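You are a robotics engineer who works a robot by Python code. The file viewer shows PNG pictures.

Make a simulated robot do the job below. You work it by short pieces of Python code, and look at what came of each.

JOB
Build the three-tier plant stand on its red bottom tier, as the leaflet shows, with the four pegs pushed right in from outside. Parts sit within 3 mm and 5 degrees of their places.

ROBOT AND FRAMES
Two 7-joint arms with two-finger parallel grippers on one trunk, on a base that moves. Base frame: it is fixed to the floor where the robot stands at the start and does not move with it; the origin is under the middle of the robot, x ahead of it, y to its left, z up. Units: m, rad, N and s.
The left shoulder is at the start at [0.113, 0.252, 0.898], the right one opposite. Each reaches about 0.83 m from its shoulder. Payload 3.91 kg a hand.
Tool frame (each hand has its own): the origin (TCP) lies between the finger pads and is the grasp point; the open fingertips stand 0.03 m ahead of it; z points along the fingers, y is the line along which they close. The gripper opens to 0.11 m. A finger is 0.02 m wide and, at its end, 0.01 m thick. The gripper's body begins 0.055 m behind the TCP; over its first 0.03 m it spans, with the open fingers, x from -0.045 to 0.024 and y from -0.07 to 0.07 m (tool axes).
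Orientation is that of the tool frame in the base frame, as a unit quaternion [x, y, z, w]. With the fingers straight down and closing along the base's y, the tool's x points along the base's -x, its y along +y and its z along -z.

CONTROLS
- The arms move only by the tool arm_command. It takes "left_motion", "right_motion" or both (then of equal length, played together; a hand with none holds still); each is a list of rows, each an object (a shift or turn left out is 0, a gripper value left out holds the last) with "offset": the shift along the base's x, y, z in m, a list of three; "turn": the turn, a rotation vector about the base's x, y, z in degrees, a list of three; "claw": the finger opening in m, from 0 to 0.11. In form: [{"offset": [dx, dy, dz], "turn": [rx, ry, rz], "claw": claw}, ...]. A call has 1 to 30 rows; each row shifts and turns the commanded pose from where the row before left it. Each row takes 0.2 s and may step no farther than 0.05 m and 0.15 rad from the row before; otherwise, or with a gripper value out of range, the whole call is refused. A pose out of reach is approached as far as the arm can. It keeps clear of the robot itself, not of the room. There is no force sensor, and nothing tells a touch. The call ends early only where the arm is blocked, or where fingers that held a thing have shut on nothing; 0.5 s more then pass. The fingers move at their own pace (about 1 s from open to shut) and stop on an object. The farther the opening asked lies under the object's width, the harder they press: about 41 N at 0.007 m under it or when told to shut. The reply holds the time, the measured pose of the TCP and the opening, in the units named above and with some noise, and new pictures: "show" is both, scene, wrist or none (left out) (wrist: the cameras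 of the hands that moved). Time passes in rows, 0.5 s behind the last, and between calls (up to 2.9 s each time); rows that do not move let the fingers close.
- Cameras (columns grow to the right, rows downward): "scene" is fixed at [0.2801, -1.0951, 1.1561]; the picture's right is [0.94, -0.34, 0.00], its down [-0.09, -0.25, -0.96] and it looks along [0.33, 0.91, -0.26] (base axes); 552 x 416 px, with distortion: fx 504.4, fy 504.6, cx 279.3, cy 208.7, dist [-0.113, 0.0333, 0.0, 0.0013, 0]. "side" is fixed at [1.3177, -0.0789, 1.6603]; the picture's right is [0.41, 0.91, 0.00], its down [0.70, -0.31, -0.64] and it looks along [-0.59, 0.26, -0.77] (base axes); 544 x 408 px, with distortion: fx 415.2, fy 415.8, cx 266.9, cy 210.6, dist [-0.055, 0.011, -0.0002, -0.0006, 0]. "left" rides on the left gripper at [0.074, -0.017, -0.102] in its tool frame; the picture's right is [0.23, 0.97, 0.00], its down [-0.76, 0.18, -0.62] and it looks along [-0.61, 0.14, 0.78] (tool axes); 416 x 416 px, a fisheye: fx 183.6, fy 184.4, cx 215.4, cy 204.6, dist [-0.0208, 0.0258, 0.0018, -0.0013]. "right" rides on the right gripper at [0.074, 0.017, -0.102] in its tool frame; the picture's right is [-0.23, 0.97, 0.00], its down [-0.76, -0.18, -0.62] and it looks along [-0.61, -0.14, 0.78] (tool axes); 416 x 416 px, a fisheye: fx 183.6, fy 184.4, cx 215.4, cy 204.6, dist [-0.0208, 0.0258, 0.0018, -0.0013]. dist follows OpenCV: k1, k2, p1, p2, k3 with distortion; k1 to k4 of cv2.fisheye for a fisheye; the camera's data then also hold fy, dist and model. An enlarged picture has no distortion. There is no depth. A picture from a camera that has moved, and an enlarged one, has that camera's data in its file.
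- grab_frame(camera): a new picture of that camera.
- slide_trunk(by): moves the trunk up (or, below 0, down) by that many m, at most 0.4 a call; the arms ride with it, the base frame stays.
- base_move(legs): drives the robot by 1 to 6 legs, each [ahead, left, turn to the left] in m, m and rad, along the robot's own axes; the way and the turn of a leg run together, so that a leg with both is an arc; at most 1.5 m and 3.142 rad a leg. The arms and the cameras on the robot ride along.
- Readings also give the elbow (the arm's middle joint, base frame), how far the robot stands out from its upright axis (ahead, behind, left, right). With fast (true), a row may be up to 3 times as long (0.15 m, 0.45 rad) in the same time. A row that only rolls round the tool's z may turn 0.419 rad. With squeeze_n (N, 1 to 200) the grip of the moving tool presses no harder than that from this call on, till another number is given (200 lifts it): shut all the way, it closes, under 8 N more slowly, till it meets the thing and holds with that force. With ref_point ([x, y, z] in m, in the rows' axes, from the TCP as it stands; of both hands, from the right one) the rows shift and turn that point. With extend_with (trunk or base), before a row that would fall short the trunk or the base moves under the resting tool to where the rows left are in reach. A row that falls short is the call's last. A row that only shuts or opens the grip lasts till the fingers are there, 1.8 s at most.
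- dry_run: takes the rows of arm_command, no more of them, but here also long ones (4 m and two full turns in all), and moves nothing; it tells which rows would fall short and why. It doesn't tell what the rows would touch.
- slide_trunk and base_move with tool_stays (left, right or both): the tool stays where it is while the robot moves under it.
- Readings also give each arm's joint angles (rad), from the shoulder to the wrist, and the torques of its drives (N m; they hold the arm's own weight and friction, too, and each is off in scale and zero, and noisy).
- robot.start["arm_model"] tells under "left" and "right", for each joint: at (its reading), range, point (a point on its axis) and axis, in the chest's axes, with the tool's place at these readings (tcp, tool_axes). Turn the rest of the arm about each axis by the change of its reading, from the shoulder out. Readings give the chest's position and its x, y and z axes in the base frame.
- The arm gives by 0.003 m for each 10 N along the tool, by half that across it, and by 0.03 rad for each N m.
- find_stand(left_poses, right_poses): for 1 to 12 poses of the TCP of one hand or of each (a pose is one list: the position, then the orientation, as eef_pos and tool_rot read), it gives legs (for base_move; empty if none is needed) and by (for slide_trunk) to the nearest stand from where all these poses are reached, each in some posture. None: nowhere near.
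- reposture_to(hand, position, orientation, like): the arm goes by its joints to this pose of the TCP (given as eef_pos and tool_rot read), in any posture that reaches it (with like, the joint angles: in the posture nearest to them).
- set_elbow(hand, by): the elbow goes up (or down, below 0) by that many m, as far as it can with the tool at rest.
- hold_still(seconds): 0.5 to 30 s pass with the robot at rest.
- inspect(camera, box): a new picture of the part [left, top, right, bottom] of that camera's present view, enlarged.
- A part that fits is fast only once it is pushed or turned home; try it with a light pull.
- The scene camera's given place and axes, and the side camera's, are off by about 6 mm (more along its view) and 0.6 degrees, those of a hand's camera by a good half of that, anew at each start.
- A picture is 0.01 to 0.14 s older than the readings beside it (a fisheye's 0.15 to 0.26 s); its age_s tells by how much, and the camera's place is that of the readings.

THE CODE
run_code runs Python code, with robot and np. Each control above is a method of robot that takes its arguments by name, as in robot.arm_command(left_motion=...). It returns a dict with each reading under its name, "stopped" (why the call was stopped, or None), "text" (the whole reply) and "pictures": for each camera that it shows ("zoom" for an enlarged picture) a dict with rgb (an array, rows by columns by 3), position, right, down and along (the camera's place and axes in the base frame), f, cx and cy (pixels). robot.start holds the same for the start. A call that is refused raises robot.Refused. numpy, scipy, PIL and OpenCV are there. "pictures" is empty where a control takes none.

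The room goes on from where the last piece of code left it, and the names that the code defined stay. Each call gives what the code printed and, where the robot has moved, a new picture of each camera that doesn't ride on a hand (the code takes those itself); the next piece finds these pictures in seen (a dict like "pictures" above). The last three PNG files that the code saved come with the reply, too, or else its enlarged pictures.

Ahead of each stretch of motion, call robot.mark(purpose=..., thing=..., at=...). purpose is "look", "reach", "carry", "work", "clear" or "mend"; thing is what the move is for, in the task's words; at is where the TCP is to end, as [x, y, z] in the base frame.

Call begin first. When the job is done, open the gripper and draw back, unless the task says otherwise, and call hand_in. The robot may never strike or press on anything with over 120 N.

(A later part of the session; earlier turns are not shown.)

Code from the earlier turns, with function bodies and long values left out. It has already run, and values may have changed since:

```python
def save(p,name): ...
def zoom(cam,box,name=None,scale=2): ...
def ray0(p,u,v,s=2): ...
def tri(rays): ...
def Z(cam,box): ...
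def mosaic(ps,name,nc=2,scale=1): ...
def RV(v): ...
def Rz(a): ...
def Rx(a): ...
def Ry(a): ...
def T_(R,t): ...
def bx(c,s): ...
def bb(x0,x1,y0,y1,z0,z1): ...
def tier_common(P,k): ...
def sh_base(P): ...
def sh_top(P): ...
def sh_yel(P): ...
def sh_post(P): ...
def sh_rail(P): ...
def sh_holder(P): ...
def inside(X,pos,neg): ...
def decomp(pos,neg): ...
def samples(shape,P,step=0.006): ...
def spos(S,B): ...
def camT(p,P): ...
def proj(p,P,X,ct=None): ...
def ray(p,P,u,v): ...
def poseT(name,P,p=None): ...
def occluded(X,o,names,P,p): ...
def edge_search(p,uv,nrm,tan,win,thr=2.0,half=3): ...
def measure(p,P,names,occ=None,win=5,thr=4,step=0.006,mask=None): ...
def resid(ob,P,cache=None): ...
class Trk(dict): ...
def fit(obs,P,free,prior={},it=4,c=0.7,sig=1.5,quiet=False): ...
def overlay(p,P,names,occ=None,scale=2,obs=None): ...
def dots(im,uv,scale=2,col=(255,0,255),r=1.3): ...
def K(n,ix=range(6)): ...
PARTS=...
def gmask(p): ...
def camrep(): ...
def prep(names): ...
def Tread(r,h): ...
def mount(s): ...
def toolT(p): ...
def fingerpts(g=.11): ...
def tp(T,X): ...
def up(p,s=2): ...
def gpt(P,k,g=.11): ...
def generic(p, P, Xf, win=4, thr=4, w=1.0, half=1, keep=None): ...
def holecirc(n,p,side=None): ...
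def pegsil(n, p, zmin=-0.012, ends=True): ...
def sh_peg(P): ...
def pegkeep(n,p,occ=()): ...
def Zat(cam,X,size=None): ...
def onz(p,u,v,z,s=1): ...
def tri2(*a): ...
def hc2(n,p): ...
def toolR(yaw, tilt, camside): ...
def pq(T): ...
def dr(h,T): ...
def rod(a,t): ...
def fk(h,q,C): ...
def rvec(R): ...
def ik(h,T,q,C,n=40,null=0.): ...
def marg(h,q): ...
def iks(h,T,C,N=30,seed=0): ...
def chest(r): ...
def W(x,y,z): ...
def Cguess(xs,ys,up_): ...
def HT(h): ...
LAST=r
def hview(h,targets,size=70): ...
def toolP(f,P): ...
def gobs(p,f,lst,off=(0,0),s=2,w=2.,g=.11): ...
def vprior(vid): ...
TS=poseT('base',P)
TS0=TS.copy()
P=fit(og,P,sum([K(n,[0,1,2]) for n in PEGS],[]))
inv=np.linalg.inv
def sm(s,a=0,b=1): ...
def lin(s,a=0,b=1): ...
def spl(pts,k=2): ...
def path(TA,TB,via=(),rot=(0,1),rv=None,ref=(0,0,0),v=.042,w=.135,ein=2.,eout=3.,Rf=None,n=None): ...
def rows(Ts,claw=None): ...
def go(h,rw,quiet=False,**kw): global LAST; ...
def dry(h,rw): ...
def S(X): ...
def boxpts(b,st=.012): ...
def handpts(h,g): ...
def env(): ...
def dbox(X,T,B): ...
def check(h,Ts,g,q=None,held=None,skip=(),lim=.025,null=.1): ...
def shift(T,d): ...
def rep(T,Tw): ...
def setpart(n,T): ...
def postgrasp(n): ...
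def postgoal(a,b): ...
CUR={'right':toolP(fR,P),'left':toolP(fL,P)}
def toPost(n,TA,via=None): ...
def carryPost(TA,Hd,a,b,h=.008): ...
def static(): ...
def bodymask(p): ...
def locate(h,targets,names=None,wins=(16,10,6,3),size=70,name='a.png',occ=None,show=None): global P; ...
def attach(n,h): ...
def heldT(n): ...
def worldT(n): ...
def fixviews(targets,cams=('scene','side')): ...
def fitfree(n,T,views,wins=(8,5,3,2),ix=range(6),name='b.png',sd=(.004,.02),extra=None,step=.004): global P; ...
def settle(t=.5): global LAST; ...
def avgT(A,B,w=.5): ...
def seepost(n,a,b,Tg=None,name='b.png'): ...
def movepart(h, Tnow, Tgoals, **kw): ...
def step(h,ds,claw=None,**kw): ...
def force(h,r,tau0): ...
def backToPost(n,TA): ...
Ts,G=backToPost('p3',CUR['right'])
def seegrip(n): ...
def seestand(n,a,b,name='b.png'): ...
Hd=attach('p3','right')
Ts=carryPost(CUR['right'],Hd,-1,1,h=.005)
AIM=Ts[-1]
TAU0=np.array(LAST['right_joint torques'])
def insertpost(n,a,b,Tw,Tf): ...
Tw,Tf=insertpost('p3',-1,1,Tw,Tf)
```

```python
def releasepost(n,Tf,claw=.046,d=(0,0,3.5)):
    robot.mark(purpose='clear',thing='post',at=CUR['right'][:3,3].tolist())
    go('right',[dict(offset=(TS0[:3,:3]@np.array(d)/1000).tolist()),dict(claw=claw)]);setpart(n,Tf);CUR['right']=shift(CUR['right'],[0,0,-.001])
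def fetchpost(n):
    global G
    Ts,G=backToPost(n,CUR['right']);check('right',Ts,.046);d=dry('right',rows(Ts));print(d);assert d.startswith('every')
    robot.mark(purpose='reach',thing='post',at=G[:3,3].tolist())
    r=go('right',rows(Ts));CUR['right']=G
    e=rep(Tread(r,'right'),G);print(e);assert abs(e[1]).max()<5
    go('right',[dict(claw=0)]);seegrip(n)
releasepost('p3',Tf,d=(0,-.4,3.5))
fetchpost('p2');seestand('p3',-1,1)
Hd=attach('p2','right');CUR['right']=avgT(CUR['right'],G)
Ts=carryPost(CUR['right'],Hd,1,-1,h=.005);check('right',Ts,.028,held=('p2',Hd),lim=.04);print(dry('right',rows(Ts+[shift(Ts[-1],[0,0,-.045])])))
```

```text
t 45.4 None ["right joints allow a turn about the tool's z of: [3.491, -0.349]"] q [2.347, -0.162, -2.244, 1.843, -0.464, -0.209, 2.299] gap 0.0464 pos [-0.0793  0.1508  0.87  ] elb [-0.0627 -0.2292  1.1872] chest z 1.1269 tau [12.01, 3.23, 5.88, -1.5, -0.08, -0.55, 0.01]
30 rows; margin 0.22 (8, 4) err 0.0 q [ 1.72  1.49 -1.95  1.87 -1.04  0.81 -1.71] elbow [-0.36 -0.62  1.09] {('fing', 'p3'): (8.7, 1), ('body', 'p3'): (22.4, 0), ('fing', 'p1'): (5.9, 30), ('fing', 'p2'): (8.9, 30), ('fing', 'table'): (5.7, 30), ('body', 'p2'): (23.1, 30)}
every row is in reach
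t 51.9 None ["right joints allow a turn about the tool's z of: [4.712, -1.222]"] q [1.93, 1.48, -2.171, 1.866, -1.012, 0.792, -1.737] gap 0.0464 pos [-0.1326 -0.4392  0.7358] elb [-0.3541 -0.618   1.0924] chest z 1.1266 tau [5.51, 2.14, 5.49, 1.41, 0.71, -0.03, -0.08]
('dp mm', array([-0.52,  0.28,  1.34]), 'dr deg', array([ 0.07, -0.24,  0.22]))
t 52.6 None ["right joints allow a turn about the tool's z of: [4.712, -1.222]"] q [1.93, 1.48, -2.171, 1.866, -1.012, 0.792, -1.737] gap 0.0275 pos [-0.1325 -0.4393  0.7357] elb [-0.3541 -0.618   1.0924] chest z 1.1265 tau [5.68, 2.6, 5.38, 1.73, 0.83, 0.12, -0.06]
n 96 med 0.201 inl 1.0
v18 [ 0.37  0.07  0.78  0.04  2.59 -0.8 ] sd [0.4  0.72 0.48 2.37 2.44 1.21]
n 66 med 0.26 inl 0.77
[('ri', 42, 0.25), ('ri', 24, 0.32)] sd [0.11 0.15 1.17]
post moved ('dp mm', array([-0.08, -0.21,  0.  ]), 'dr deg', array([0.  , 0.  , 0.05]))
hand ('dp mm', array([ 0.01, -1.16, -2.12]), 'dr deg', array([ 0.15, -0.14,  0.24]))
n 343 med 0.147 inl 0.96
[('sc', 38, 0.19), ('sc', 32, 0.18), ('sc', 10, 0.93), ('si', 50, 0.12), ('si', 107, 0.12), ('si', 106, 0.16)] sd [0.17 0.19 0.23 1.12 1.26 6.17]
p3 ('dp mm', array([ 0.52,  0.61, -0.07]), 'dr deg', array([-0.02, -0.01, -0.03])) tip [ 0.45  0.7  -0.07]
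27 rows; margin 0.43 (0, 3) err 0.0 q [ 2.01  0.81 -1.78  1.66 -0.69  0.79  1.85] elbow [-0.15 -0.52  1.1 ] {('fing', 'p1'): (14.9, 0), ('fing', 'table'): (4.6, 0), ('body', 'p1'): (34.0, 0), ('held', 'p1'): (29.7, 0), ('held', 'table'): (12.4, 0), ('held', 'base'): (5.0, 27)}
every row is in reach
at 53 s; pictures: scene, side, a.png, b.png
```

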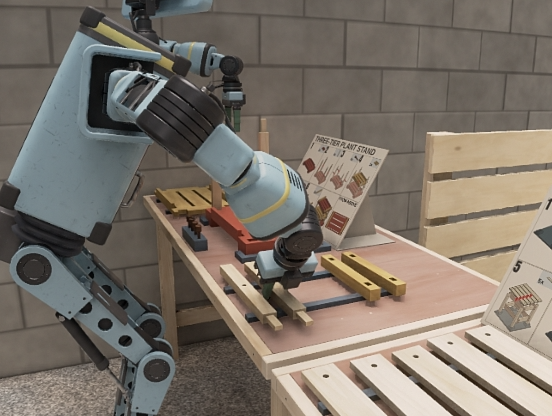

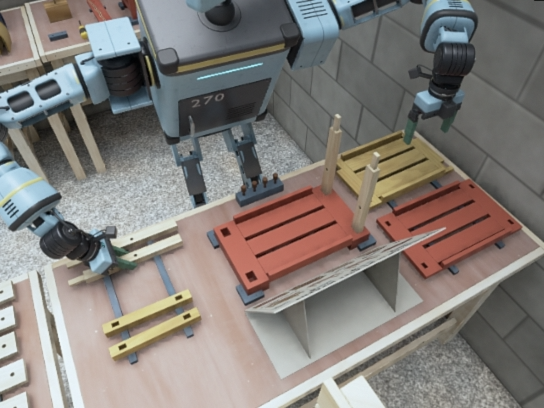

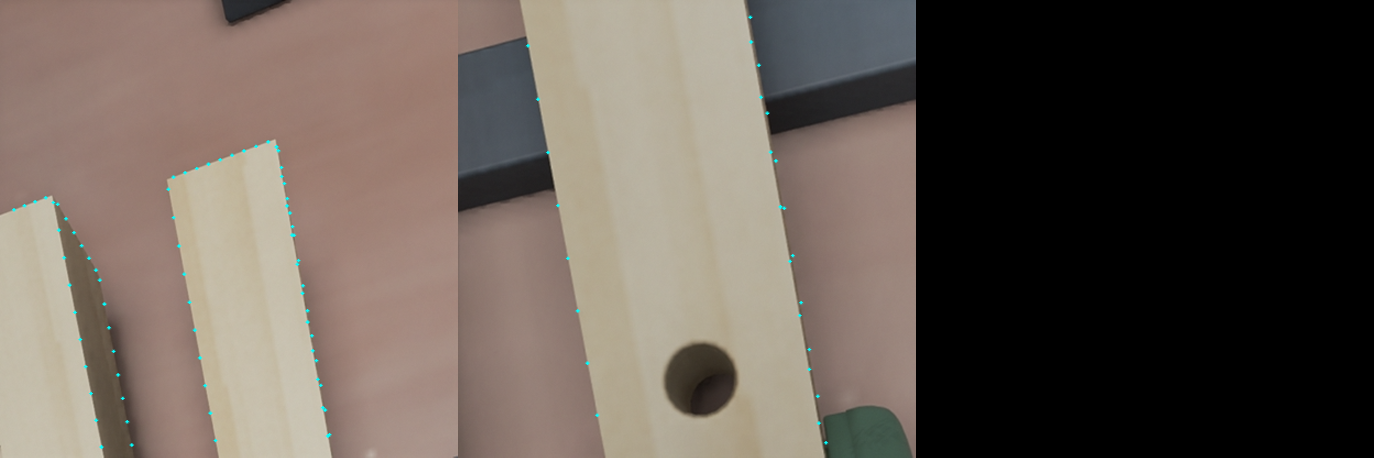

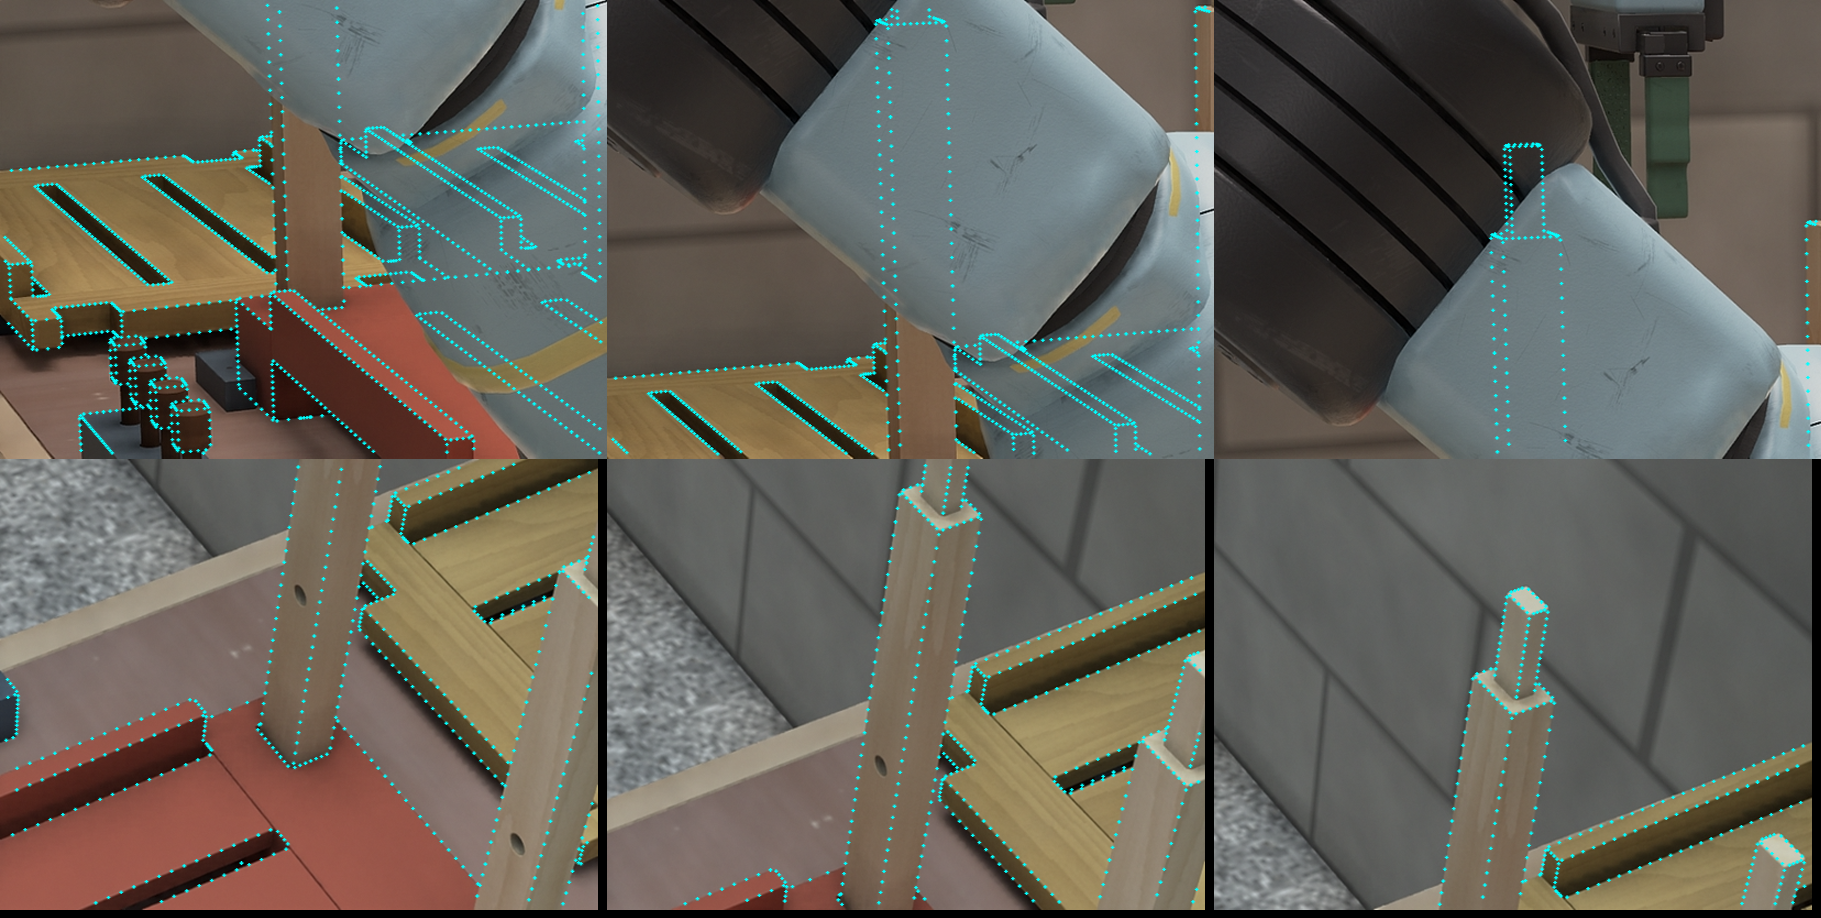

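```python
Ts=carryPost(CUR['right'],Hd,1,-1,h=.006)
robot.mark(purpose='carry',thing='post',at=Ts[-1][:3,3].tolist())
go('right',rows(Ts));AIM=Ts[-1]
Tw,Tf=seepost('p2',1,-1);TAU0=np.array(LAST['right_joint torques']);print(rep(CUR['right'],AIM))
```

```text
t 58.4 None ["right joints allow a turn about the tool's z of: [1.745, -5.061]"] q [2.175, 0.775, -2.016, 1.672, -0.469, 0.712, 1.691] gap 0.0275 pos [ 0.08   -0.1762  0.9096] elb [-0.1439 -0.5168  1.1295] chest z 1.1254 tau [14.2, -1.07, 7.56, 0.45, 0.77, -0.25, 0.05]
n 4703 med 0.214 inl 0.9
v19 [-0.69 -1.89  0.25 -0.78  0.01  0.45] sd [0.07 0.13 0.08 0.19 0.12 0.28]
hand ('dp mm', array([-0.6 ,  1.21,  4.89]), 'dr deg', array([-0.03, -0.27,  0.13]))
n 268 med 0.237 inl 0.89
[('sc', 74, 0.22), ('sc', 33, 0.69), ('si', 67, 0.13), ('si', 94, 0.27)] sd [0.12 0.11 0.15 0.56 0.74 4.71]
fixed ('dp mm', array([-0.8 ,  0.68,  4.57]), 'dr deg', array([-0.06, -0.19, -0.04]))
('dp mm', array([-1.32,  1.28, -1.1 ]), 'dr deg', array([-0.03, -0.27,  0.13]))
at 59 s; pictures: scene, side, b.png
```

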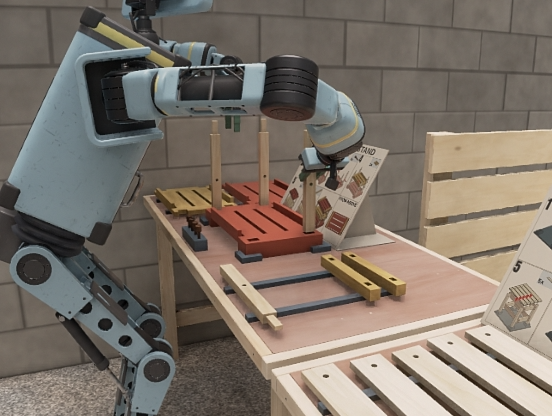

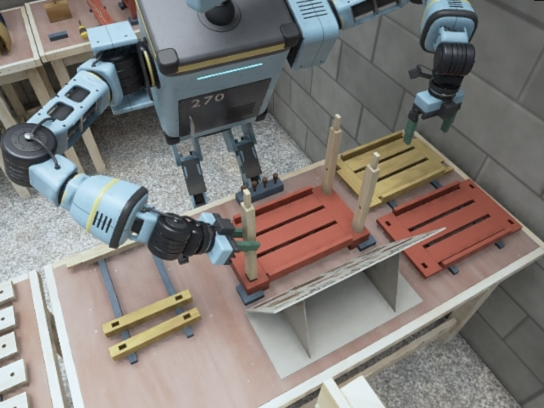

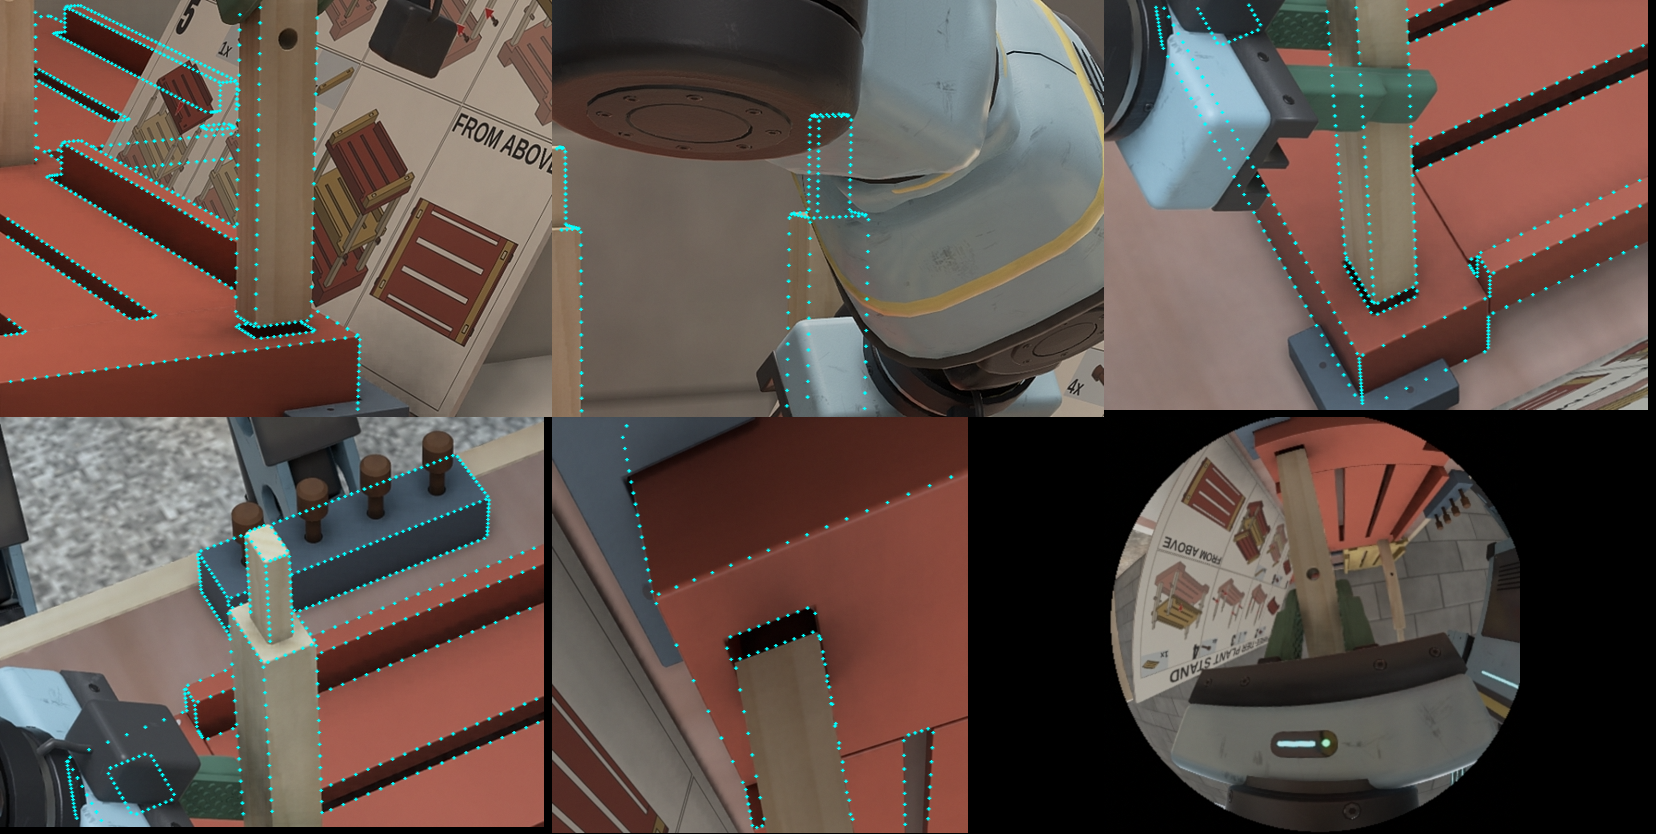

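```python
Tw,Tf=insertpost('p2',1,-1,avgT(Tw,Tf),Tf)
```

```text
t 59.8 None ["right joints allow a turn about the tool's z of: [1.92, -5.061]"] q [2.152, 0.768, -2.016, 1.656, -0.473, 0.71, 1.676] gap 0.0275 pos [ 0.0786 -0.176   0.8985] elb [-0.1422 -0.5145  1.1225] chest z 1.1254 tau [13.97, 0.12, 7.52, -1.07, 0.78, -0.14, 0.01]
entered 6.650000000000087 [ 1.  -0.  -1.5]
t 61.1 None ["right joints allow a turn about the tool's z of: [1.92, -5.061]"] q [2.082, 0.754, -2.004, 1.618, -0.471, 0.7, 1.621] gap 0.0275 pos [ 0.0794 -0.1771  0.8732] elb [-0.1386 -0.5116  1.1076] chest z 1.1255 tau [11.94, 0.55, 4.9, -0.56, -0.44, -0.07, 0.01]
n 3390 med 0.2 inl 0.9
v20 [-0.69 -0.08  0.94 -1.73  1.36 -2.31] sd [0.07 0.11 0.08 0.18 0.11 0.32]
hand ('dp mm', array([  0.14,  -0.39, -33.19]), 'dr deg', array([ 0.01, -0.04,  0.17]))
n 219 med 0.15 inl 0.89
[('sc', 49, 0.1), ('sc', 37, 0.39), ('si', 35, 0.08), ('si', 98, 0.29)] sd [0.17 0.16 0.18 0.78 0.88 5.26]
fixed ('dp mm', array([  0.08,  -0.51, -33.57]), 'dr deg', array([-0.04,  0.  , -0.03]))
[-0.3 -1.  -5.9]
at 62 s; pictures: scene, side, b.png
```

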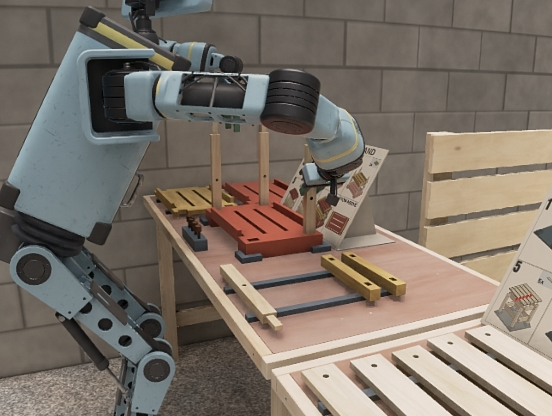

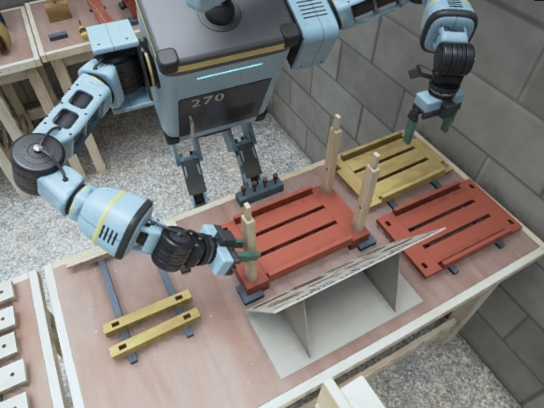

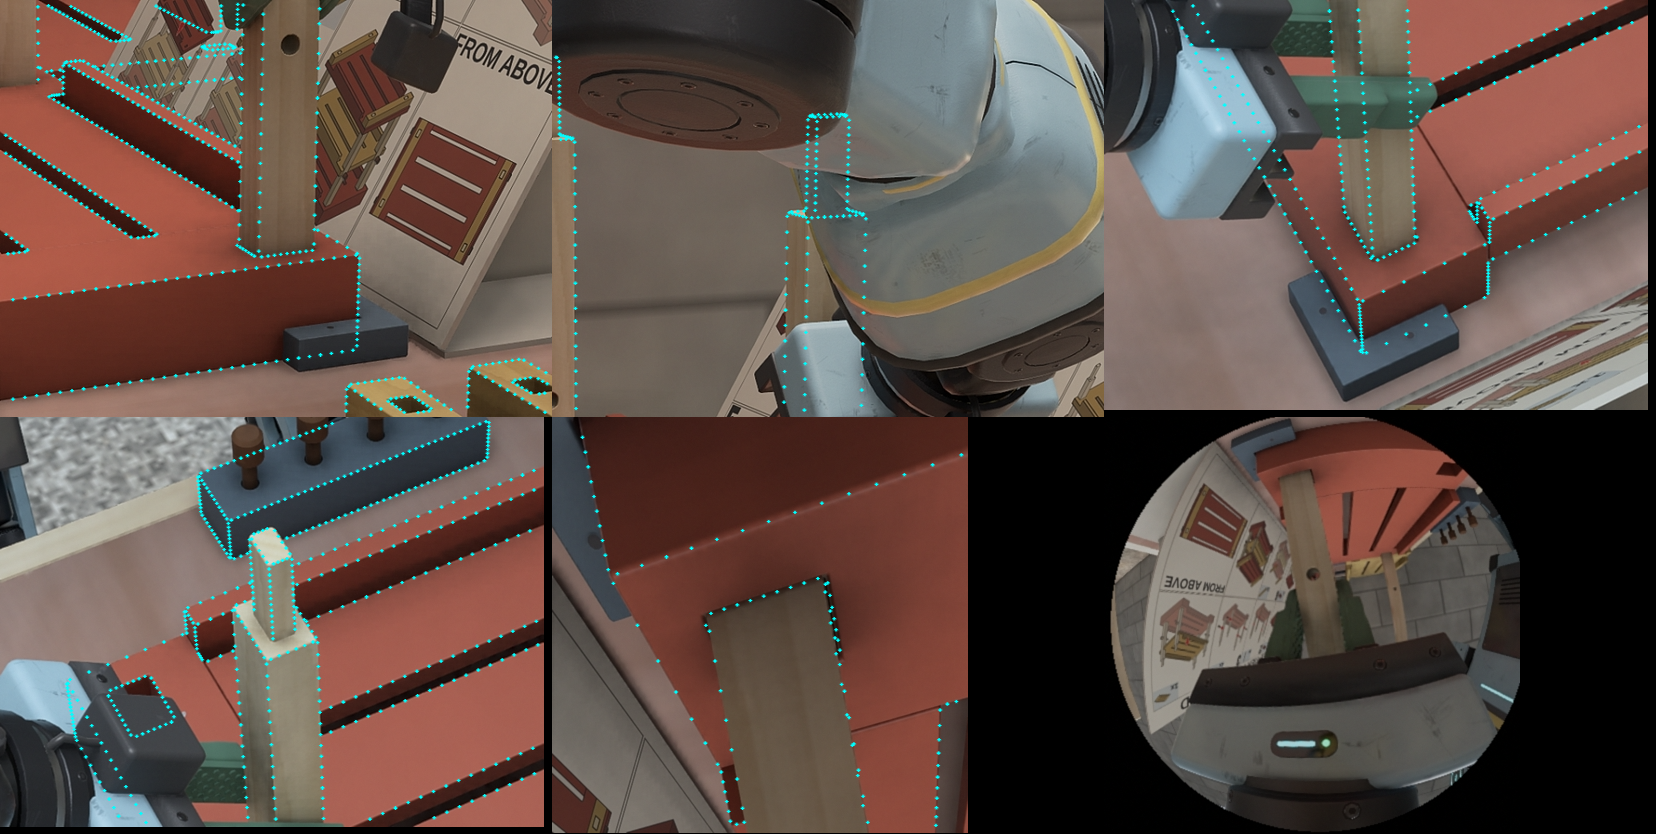

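```python
sv=PARTS['p2'];setpart('p2',Tf)
Ts,G=backToPost('p1',CUR['right']);q=check('right',Ts,.046,lim=.04)
Hd=inv(G)@poseT('p1',P);T2=carryPost(G,Hd,-1,-1,h=.006);q=check('right',T2+[shift(T2[-1],[0,0,-.045])],.028,q,held=('p1',Hd),lim=.04,skip=['base'])
print(dry('right',rows(Ts+T2)))
mosaic([up(Z('right',[20,90,160,290]))[::-1,::-1]],'a.png',nc=1)
```

```text
28 rows; margin 0.36 (23, 4) err 0.0 q [ 1.72  1.62 -2.02  2.01 -1.11  0.75 -1.72] elbow [-0.4  -0.62  1.1 ] {('fing', 'p2'): (7.4, 1), ('body', 'p2'): (20.9, 0), ('fing', 'p1'): (8.9, 28), ('fing', 'table'): (5.6, 28), ('body', 'p1'): (23.1, 28)}
28 rows; margin 0.17 (24, 4) err 0.0 q [ 1.67  1.13 -1.62  2.22 -1.19  0.61  2.16] elbow [-0.25 -0.58  1.05] {('fing', 'table'): (5.6, 0), ('held', 'table'): (6.6, 28)}
every row is in reach
at 62 s; pictures: scene, side, a.png
```

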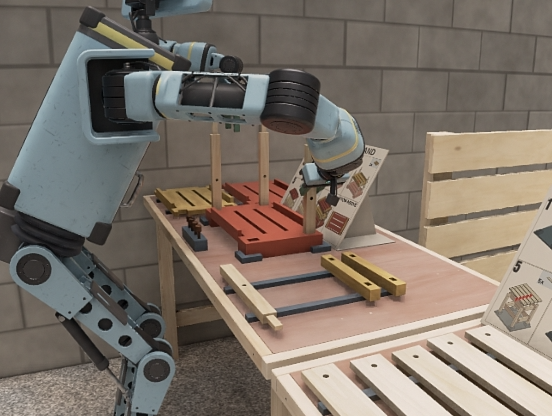

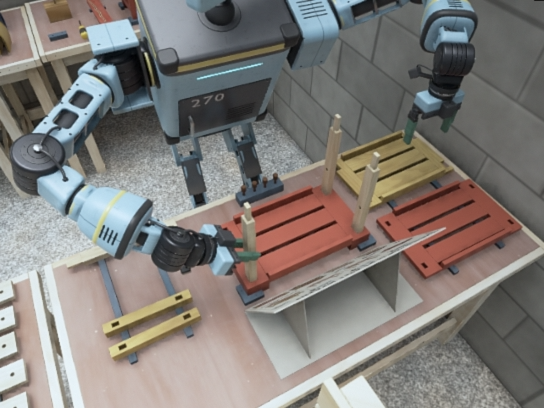

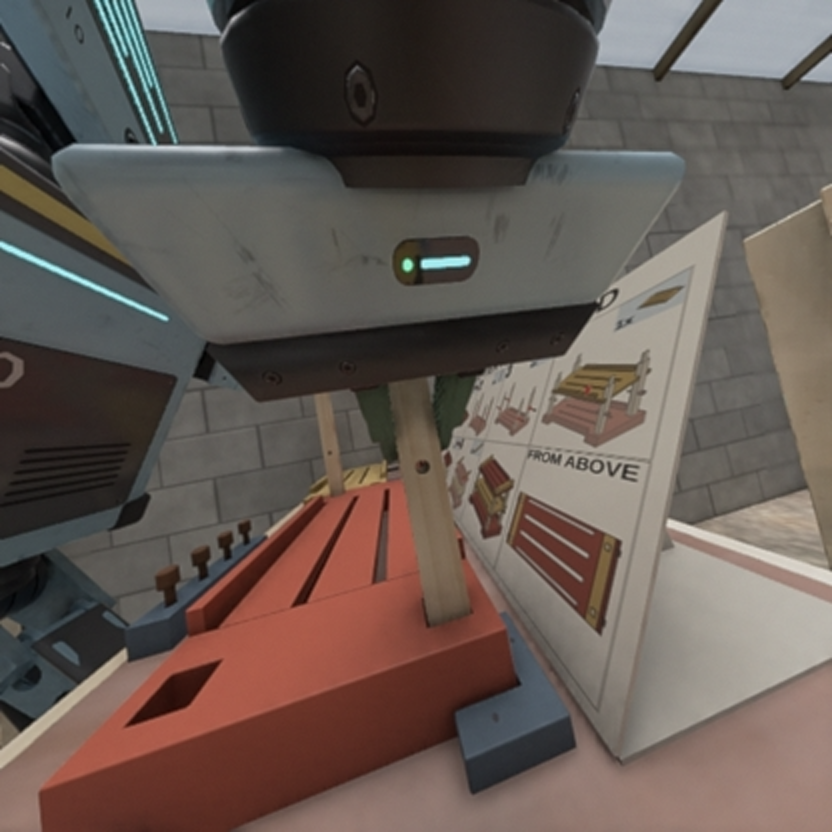

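```python
def seegrip(n):
    x=S(poseT(n,P)[:3,3])[0]
    vs,f=locate('right',[W(x,-.3,.72),W(x,-.39,.72),W(.05,-.35,.73),W(.05,-.45,.73),W(-.1,-.2,.72)],name=None)
    T=fitfree(n,poseT(n,P),vs[:2],wins=(25,15,8,3),ix=[0,1,5],name='a.png');print('post moved',rep(T,poseT(n,P)));setpart(n,T)
    print('hand',rep(CUR['right'],G))
releasepost('p2',Tf,d=(0,0,3.5))
fetchpost('p1');seestand('p2',1,-1,name=None)
assert abs(LAST['right_finger_gap']-.0274)<.001
Hd=attach('p1','right');CUR['right']=avgT(CUR['right'],G)
Ts=carryPost(CUR['right'],Hd,-1,-1,h=.006);check('right',Ts,.028,held=('p1',Hd));d=dry('right',rows(Ts+[shift(Ts[-1],[0,0,-.045])]));assert d.startswith('every')
robot.mark(purpose='carry',thing='post',at=Ts[-1][:3,3].tolist())
go('right',rows(Ts));AIM=Ts[-1]
Tw,Tf=seepost('p1',-1,-1);TAU0=np.array(LAST['right_joint torques']);print(rep(CUR['right'],AIM))
```

```text
t 62.3 None ["right joints allow a turn about the tool's z of: [1.92, -5.061]"] q [2.084, 0.754, -2.004, 1.62, -0.471, 0.7, 1.623] gap 0.0462 pos [ 0.0795 -0.1771  0.873 ] elb [-0.1364 -0.511   1.1101] chest z 1.1254 tau [14.29, 0.69, 7.02, 0.24, 0.68, -0.11, 0.08]
28 rows; margin 0.36 (23, 4) err 0.0 q [ 1.72  1.63 -2.02  2.01 -1.11  0.75 -1.72] elbow [-0.4  -0.62  1.1 ] {('fing', 'p2'): (7.4, 1), ('body', 'p2'): (20.9, 0), ('fing', 'p1'): (8.9, 28), ('fing', 'table'): (5.6, 28), ('body', 'p1'): (23.1, 28)}
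every row is in reach
t 68.5 None ["right joints allow a turn about the tool's z of: [4.712, -1.222]"] q [1.888, 1.628, -2.187, 2.011, -1.126, 0.764, -1.712] gap 0.0462 pos [-0.191  -0.4333  0.7358] elb [-0.4073 -0.6166  1.0981] chest z 1.1272 tau [3.69, 3.85, 4.71, 3.09, 0.49, 0.0, 0.02]
('dp mm', array([-0.81,  0.26,  1.38]), 'dr deg', array([-0.02,  0.27, -0.04]))
t 69.3 None ["right joints allow a turn about the tool's z of: [4.712, -1.222]"] q [1.887, 1.628, -2.187, 2.009, -1.124, 0.764, -1.712] gap 0.0274 pos [-0.1906 -0.4336  0.7359] elb [-0.4073 -0.6166  1.0981] chest z 1.1272 tau [3.73, 3.13, 4.83, 2.62, 0.74, 0.05, -0.05]
n 63 med 0.428 inl 0.81
v21 [ 0.11 -0.5   1.21  0.71  1.5   0.65] sd [0.38 0.7  0.43 2.53 2.5  1.09]
n 67 med 0.359 inl 0.81
[('ri', 45, 0.56), ('ri', 22, 0.32)] sd [0.11 0.14 1.14]
post moved ('dp mm', array([-0.03, -0.01,  0.  ]), 'dr deg', array([0.  , 0.  , 0.01]))
hand ('dp mm', array([ 0.14, -1.79,  0.2 ]), 'dr deg', array([-0.08,  0.18, -0.11]))
n 565 med 0.175 inl 0.94
[('sc', 57, 0.15), ('sc', 79, 0.18), ('sc', 103, 0.18), ('si', 80, 0.11), ('si', 131, 0.17), ('si', 115, 0.34)] sd [0.12 0.1  0.11 0.5  0.6  3.13]
p2 ('dp mm', array([ 0.13, -0.4 ,  0.17]), 'dr deg', array([ 0.02, -0.01, -0.09])) tip [ 0.08 -0.52  0.17]
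27 rows; margin 0.16 (24, 4) err 0.0 q [ 1.83  1.15 -1.66  2.28 -1.13  0.63  2.24] elbow [-0.25 -0.59  1.08] {('fing', 'table'): (5.7, 0), ('held', 'table'): (11.4, 0), ('held', 'base'): (6.0, 27)}
t 75.1 None ["right joints allow a turn about the tool's z of: [1.571, -5.411]"] q [1.958, 1.15, -1.789, 2.288, -1.082, 0.585, 2.21] gap 0.0274 pos [-0.0803 -0.1793  0.9118] elb [-0.2408 -0.5887  1.0924] chest z 1.1274 tau [9.4, 1.42, 6.23, 3.36, 0.55, -0.49, 0.04]
n 3536 med 0.247 inl 0.88
v22 [ 0.17 -0.16  0.65 -0.52 -1.72  1.1 ] sd [0.08 0.09 0.05 0.14 0.15 0.22]
hand ('dp mm', array([-0.06,  0.65,  6.77]), 'dr deg', array([-0.04, -0.16, -0.07]))
n 240 med 0.18 inl 0.89
[('sc', 74, 0.25), ('sc', 7, 0.85), ('si', 58, 0.06), ('si', 101, 0.27)] sd [0.13 0.12 0.19 0.6  1.02 5.29]
fixed ('dp mm', array([-0.25, -0.47,  7.23]), 'dr deg', array([ 0.02, -0.07, -0.32]))
('dp mm', array([-0.52,  0.77,  0.78]), 'dr deg', array([-0.04, -0.16, -0.07]))
at 76 s; pictures: scene, side, a.png, b.png
```

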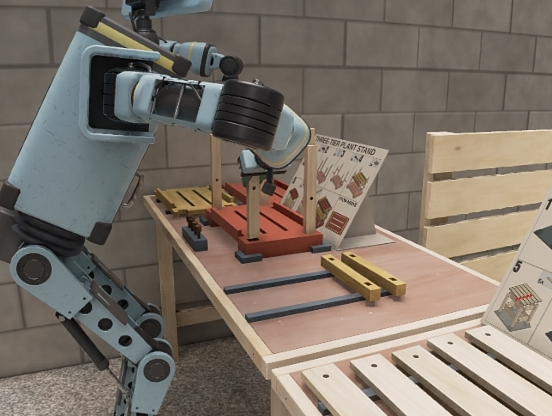

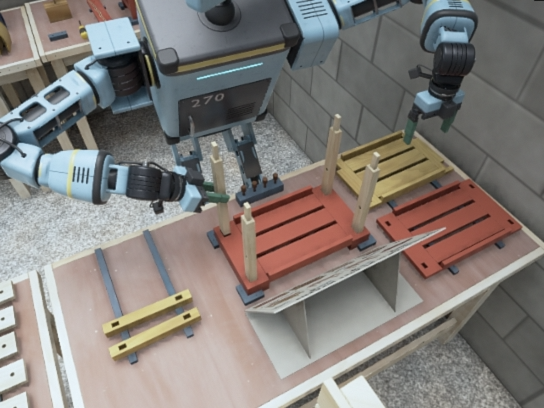

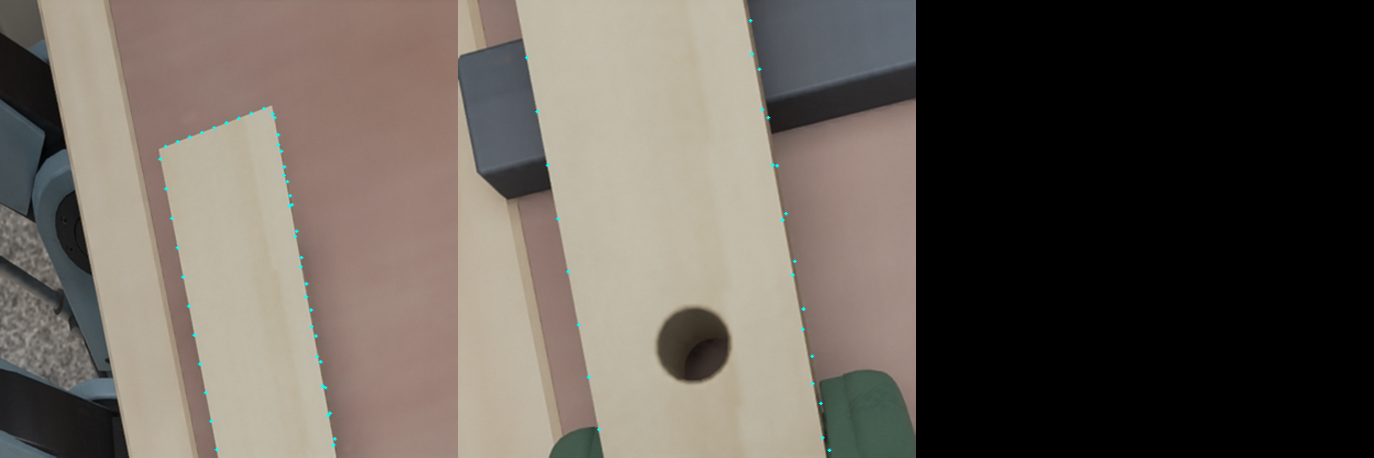

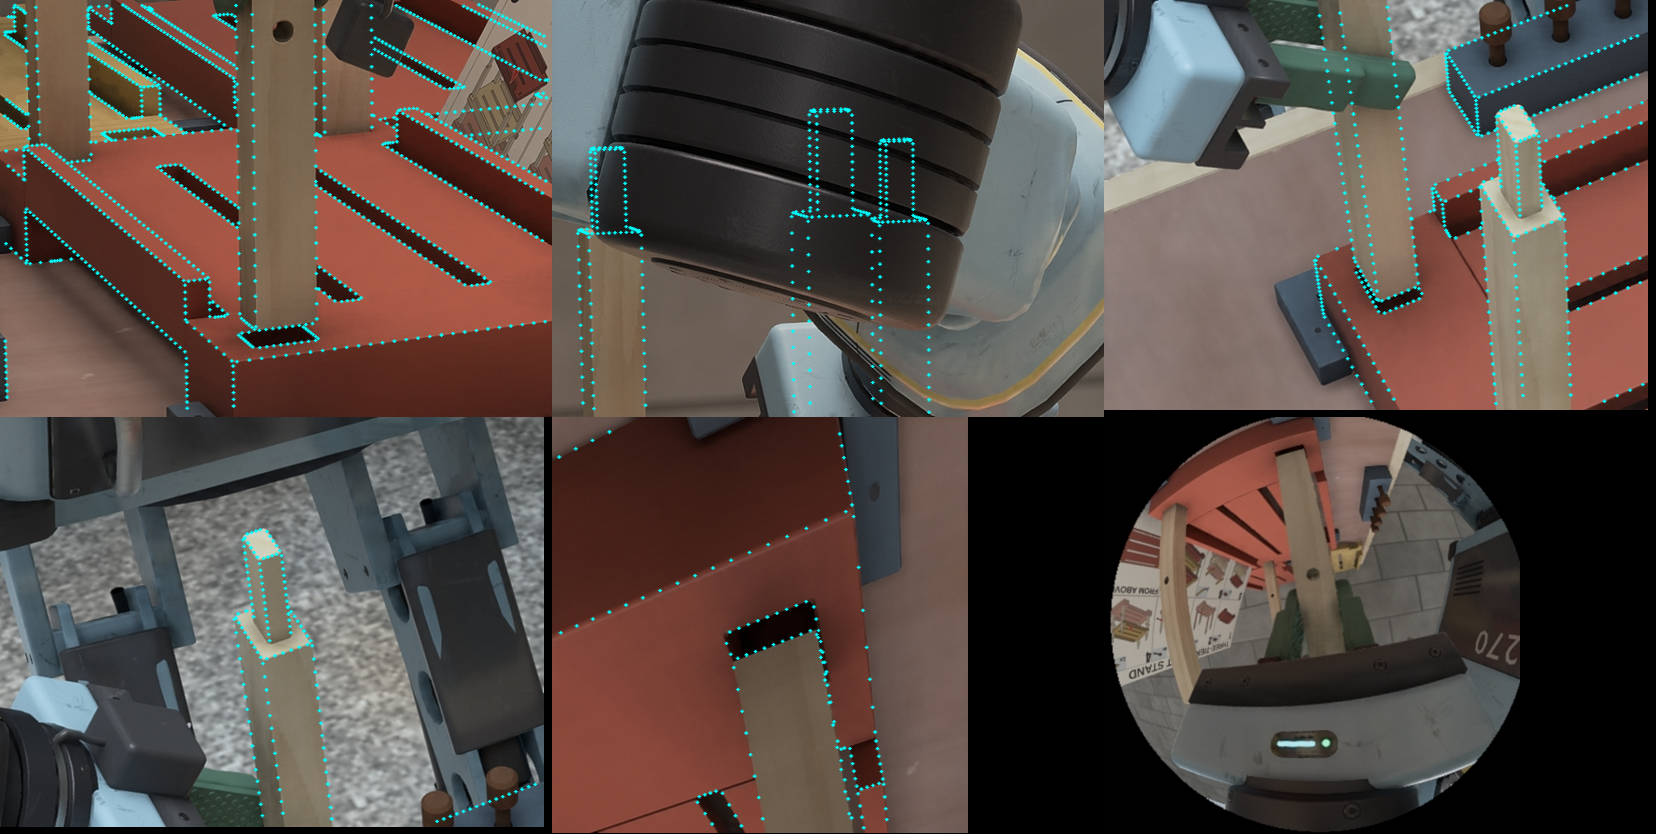

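```python
Tw,Tf=insertpost('p1',-1,-1,avgT(Tw,Tf,.7),Tf)
```

```text
t 76.6 None ["right joints allow a turn about the tool's z of: [1.571, -5.236]"] q [1.923, 1.14, -1.799, 2.269, -1.091, 0.569, 2.18] gap 0.0274 pos [-0.0788 -0.1794  0.8993] elb [-0.2392 -0.5884  1.0869] chest z 1.1274 tau [9.07, 1.11, 6.26, 3.0, 0.29, -0.68, 0.0]
entered 5.6400000000000325 [-0.6  1.4 -0.4]
t 78.0 None ["right joints allow a turn about the tool's z of: [1.745, -5.236]"] q [1.897, 1.114, -1.854, 2.232, -1.087, 0.522, 2.115] gap 0.0274 pos [-0.0796 -0.1787  0.8725] elb [-0.234  -0.5798  1.0785] chest z 1.1262 tau [6.5, 2.2, 2.23, 0.19, -1.11, 0.29, -0.01]
n 3481 med 0.239 inl 0.87
v23 [-0.8  -0.28 -0.44 -0.34  0.62 -1.6 ] sd [0.07 0.07 0.06 0.12 0.14 0.22]
hand ('dp mm', array([  0.73,   1.29, -33.97]), 'dr deg', array([-0.02, -0.03, -0.09]))
n 220 med 0.167 inl 0.89
[('sc', 47, 0.09), ('sc', 21, 0.64), ('si', 45, 0.1), ('si', 107, 0.25)] sd [0.17 0.16 0.21 0.75 1.06 5.35]
fixed ('dp mm', array([  0.46,   0.04, -33.8 ]), 'dr deg', array([-0.09, -0.01, -0.23]))
[  0.1  -1.1 -12.2]
at 78 s; pictures: scene, side, b.png
```

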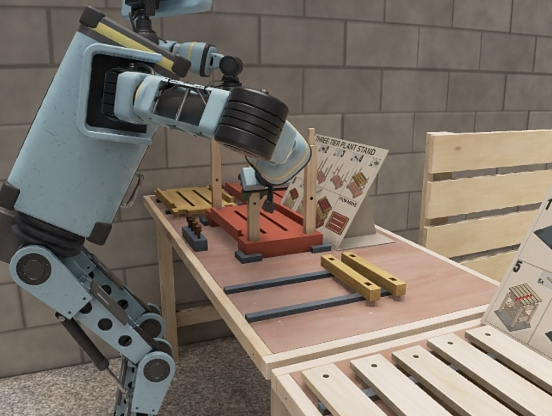

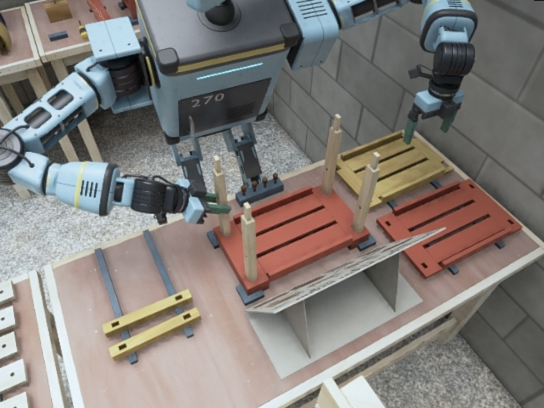

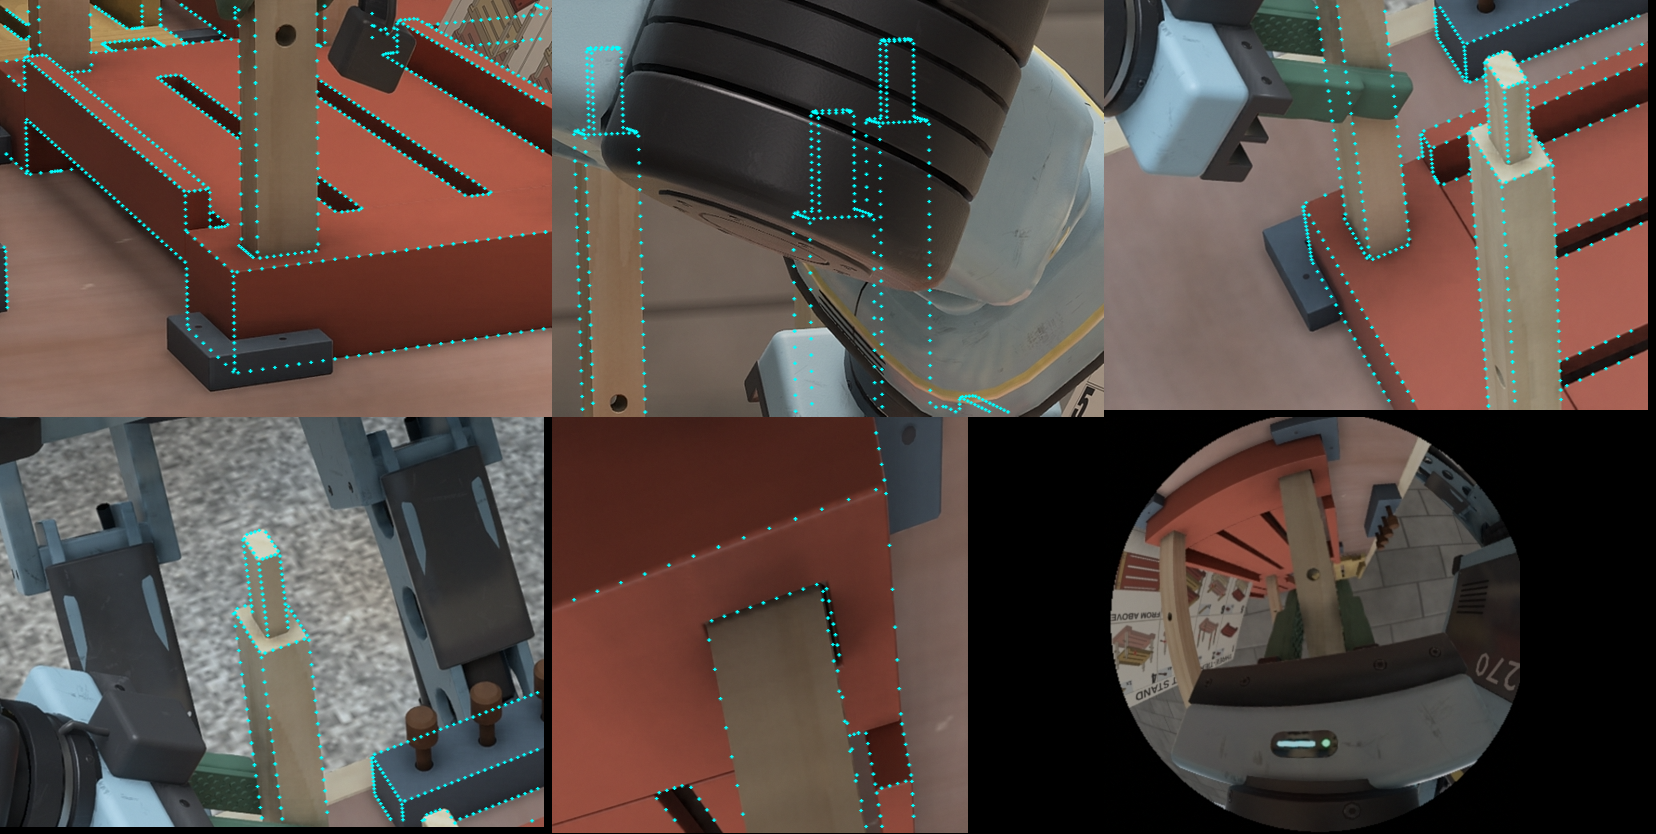

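```python
def circ(c,a,r,n=40):
    e=np.cross(a,[.3,.5,.8]);e/=np.linalg.norm(e);g=np.cross(a,e);t=np.linspace(0,2*np.pi,n)[:,None]
    return c+r*(np.cos(t)*e+np.sin(t)*g)
ims=[]
for p in (Z('side',[0,105,240,250]),Z('scene',[90,40,320,215]),Z('side',[290,0,500,150])):
    im=up(p)
    for h in('left','right'):
        F,ps,ax=fk(h,LAST[h+'_joint angles'],chest(LAST));a5=(ps[5]-ps[4])/np.linalg.norm(ps[5]-ps[4])
        dots(im,proj(p,P,ps),col=(255,0,0),r=4)
        for d in(0,.05,.1,.15,.2): dots(im,proj(p,P,circ(ps[5]-d*a5,a5,.06)),col=(0,255,0))
        for s_ in(-1,1): dots(im,proj(p,P,circ(ps[3]+s_*.05*ax[3],ax[3],.06)),col=(255,0,255))
        dots(im,proj(p,P,ps[5]+np.linspace(-.06,.06,13)[:,None]*ax[5]),col=(255,255,0))
    dots(im,proj(p,P,tp(chest(LAST),[[x,y,z] for x in(-.1,.1) for y in(-.16,.16) for z in np.linspace(-.4,.1,11)])),col=(0,0,255),r=2)
    ims.append(im)
mosaic(ims[:2],'a.png',nc=1);mosaic(ims[2:],'b.png',nc=1)
```

```text
at 78 s; pictures: a.png, b.png
```

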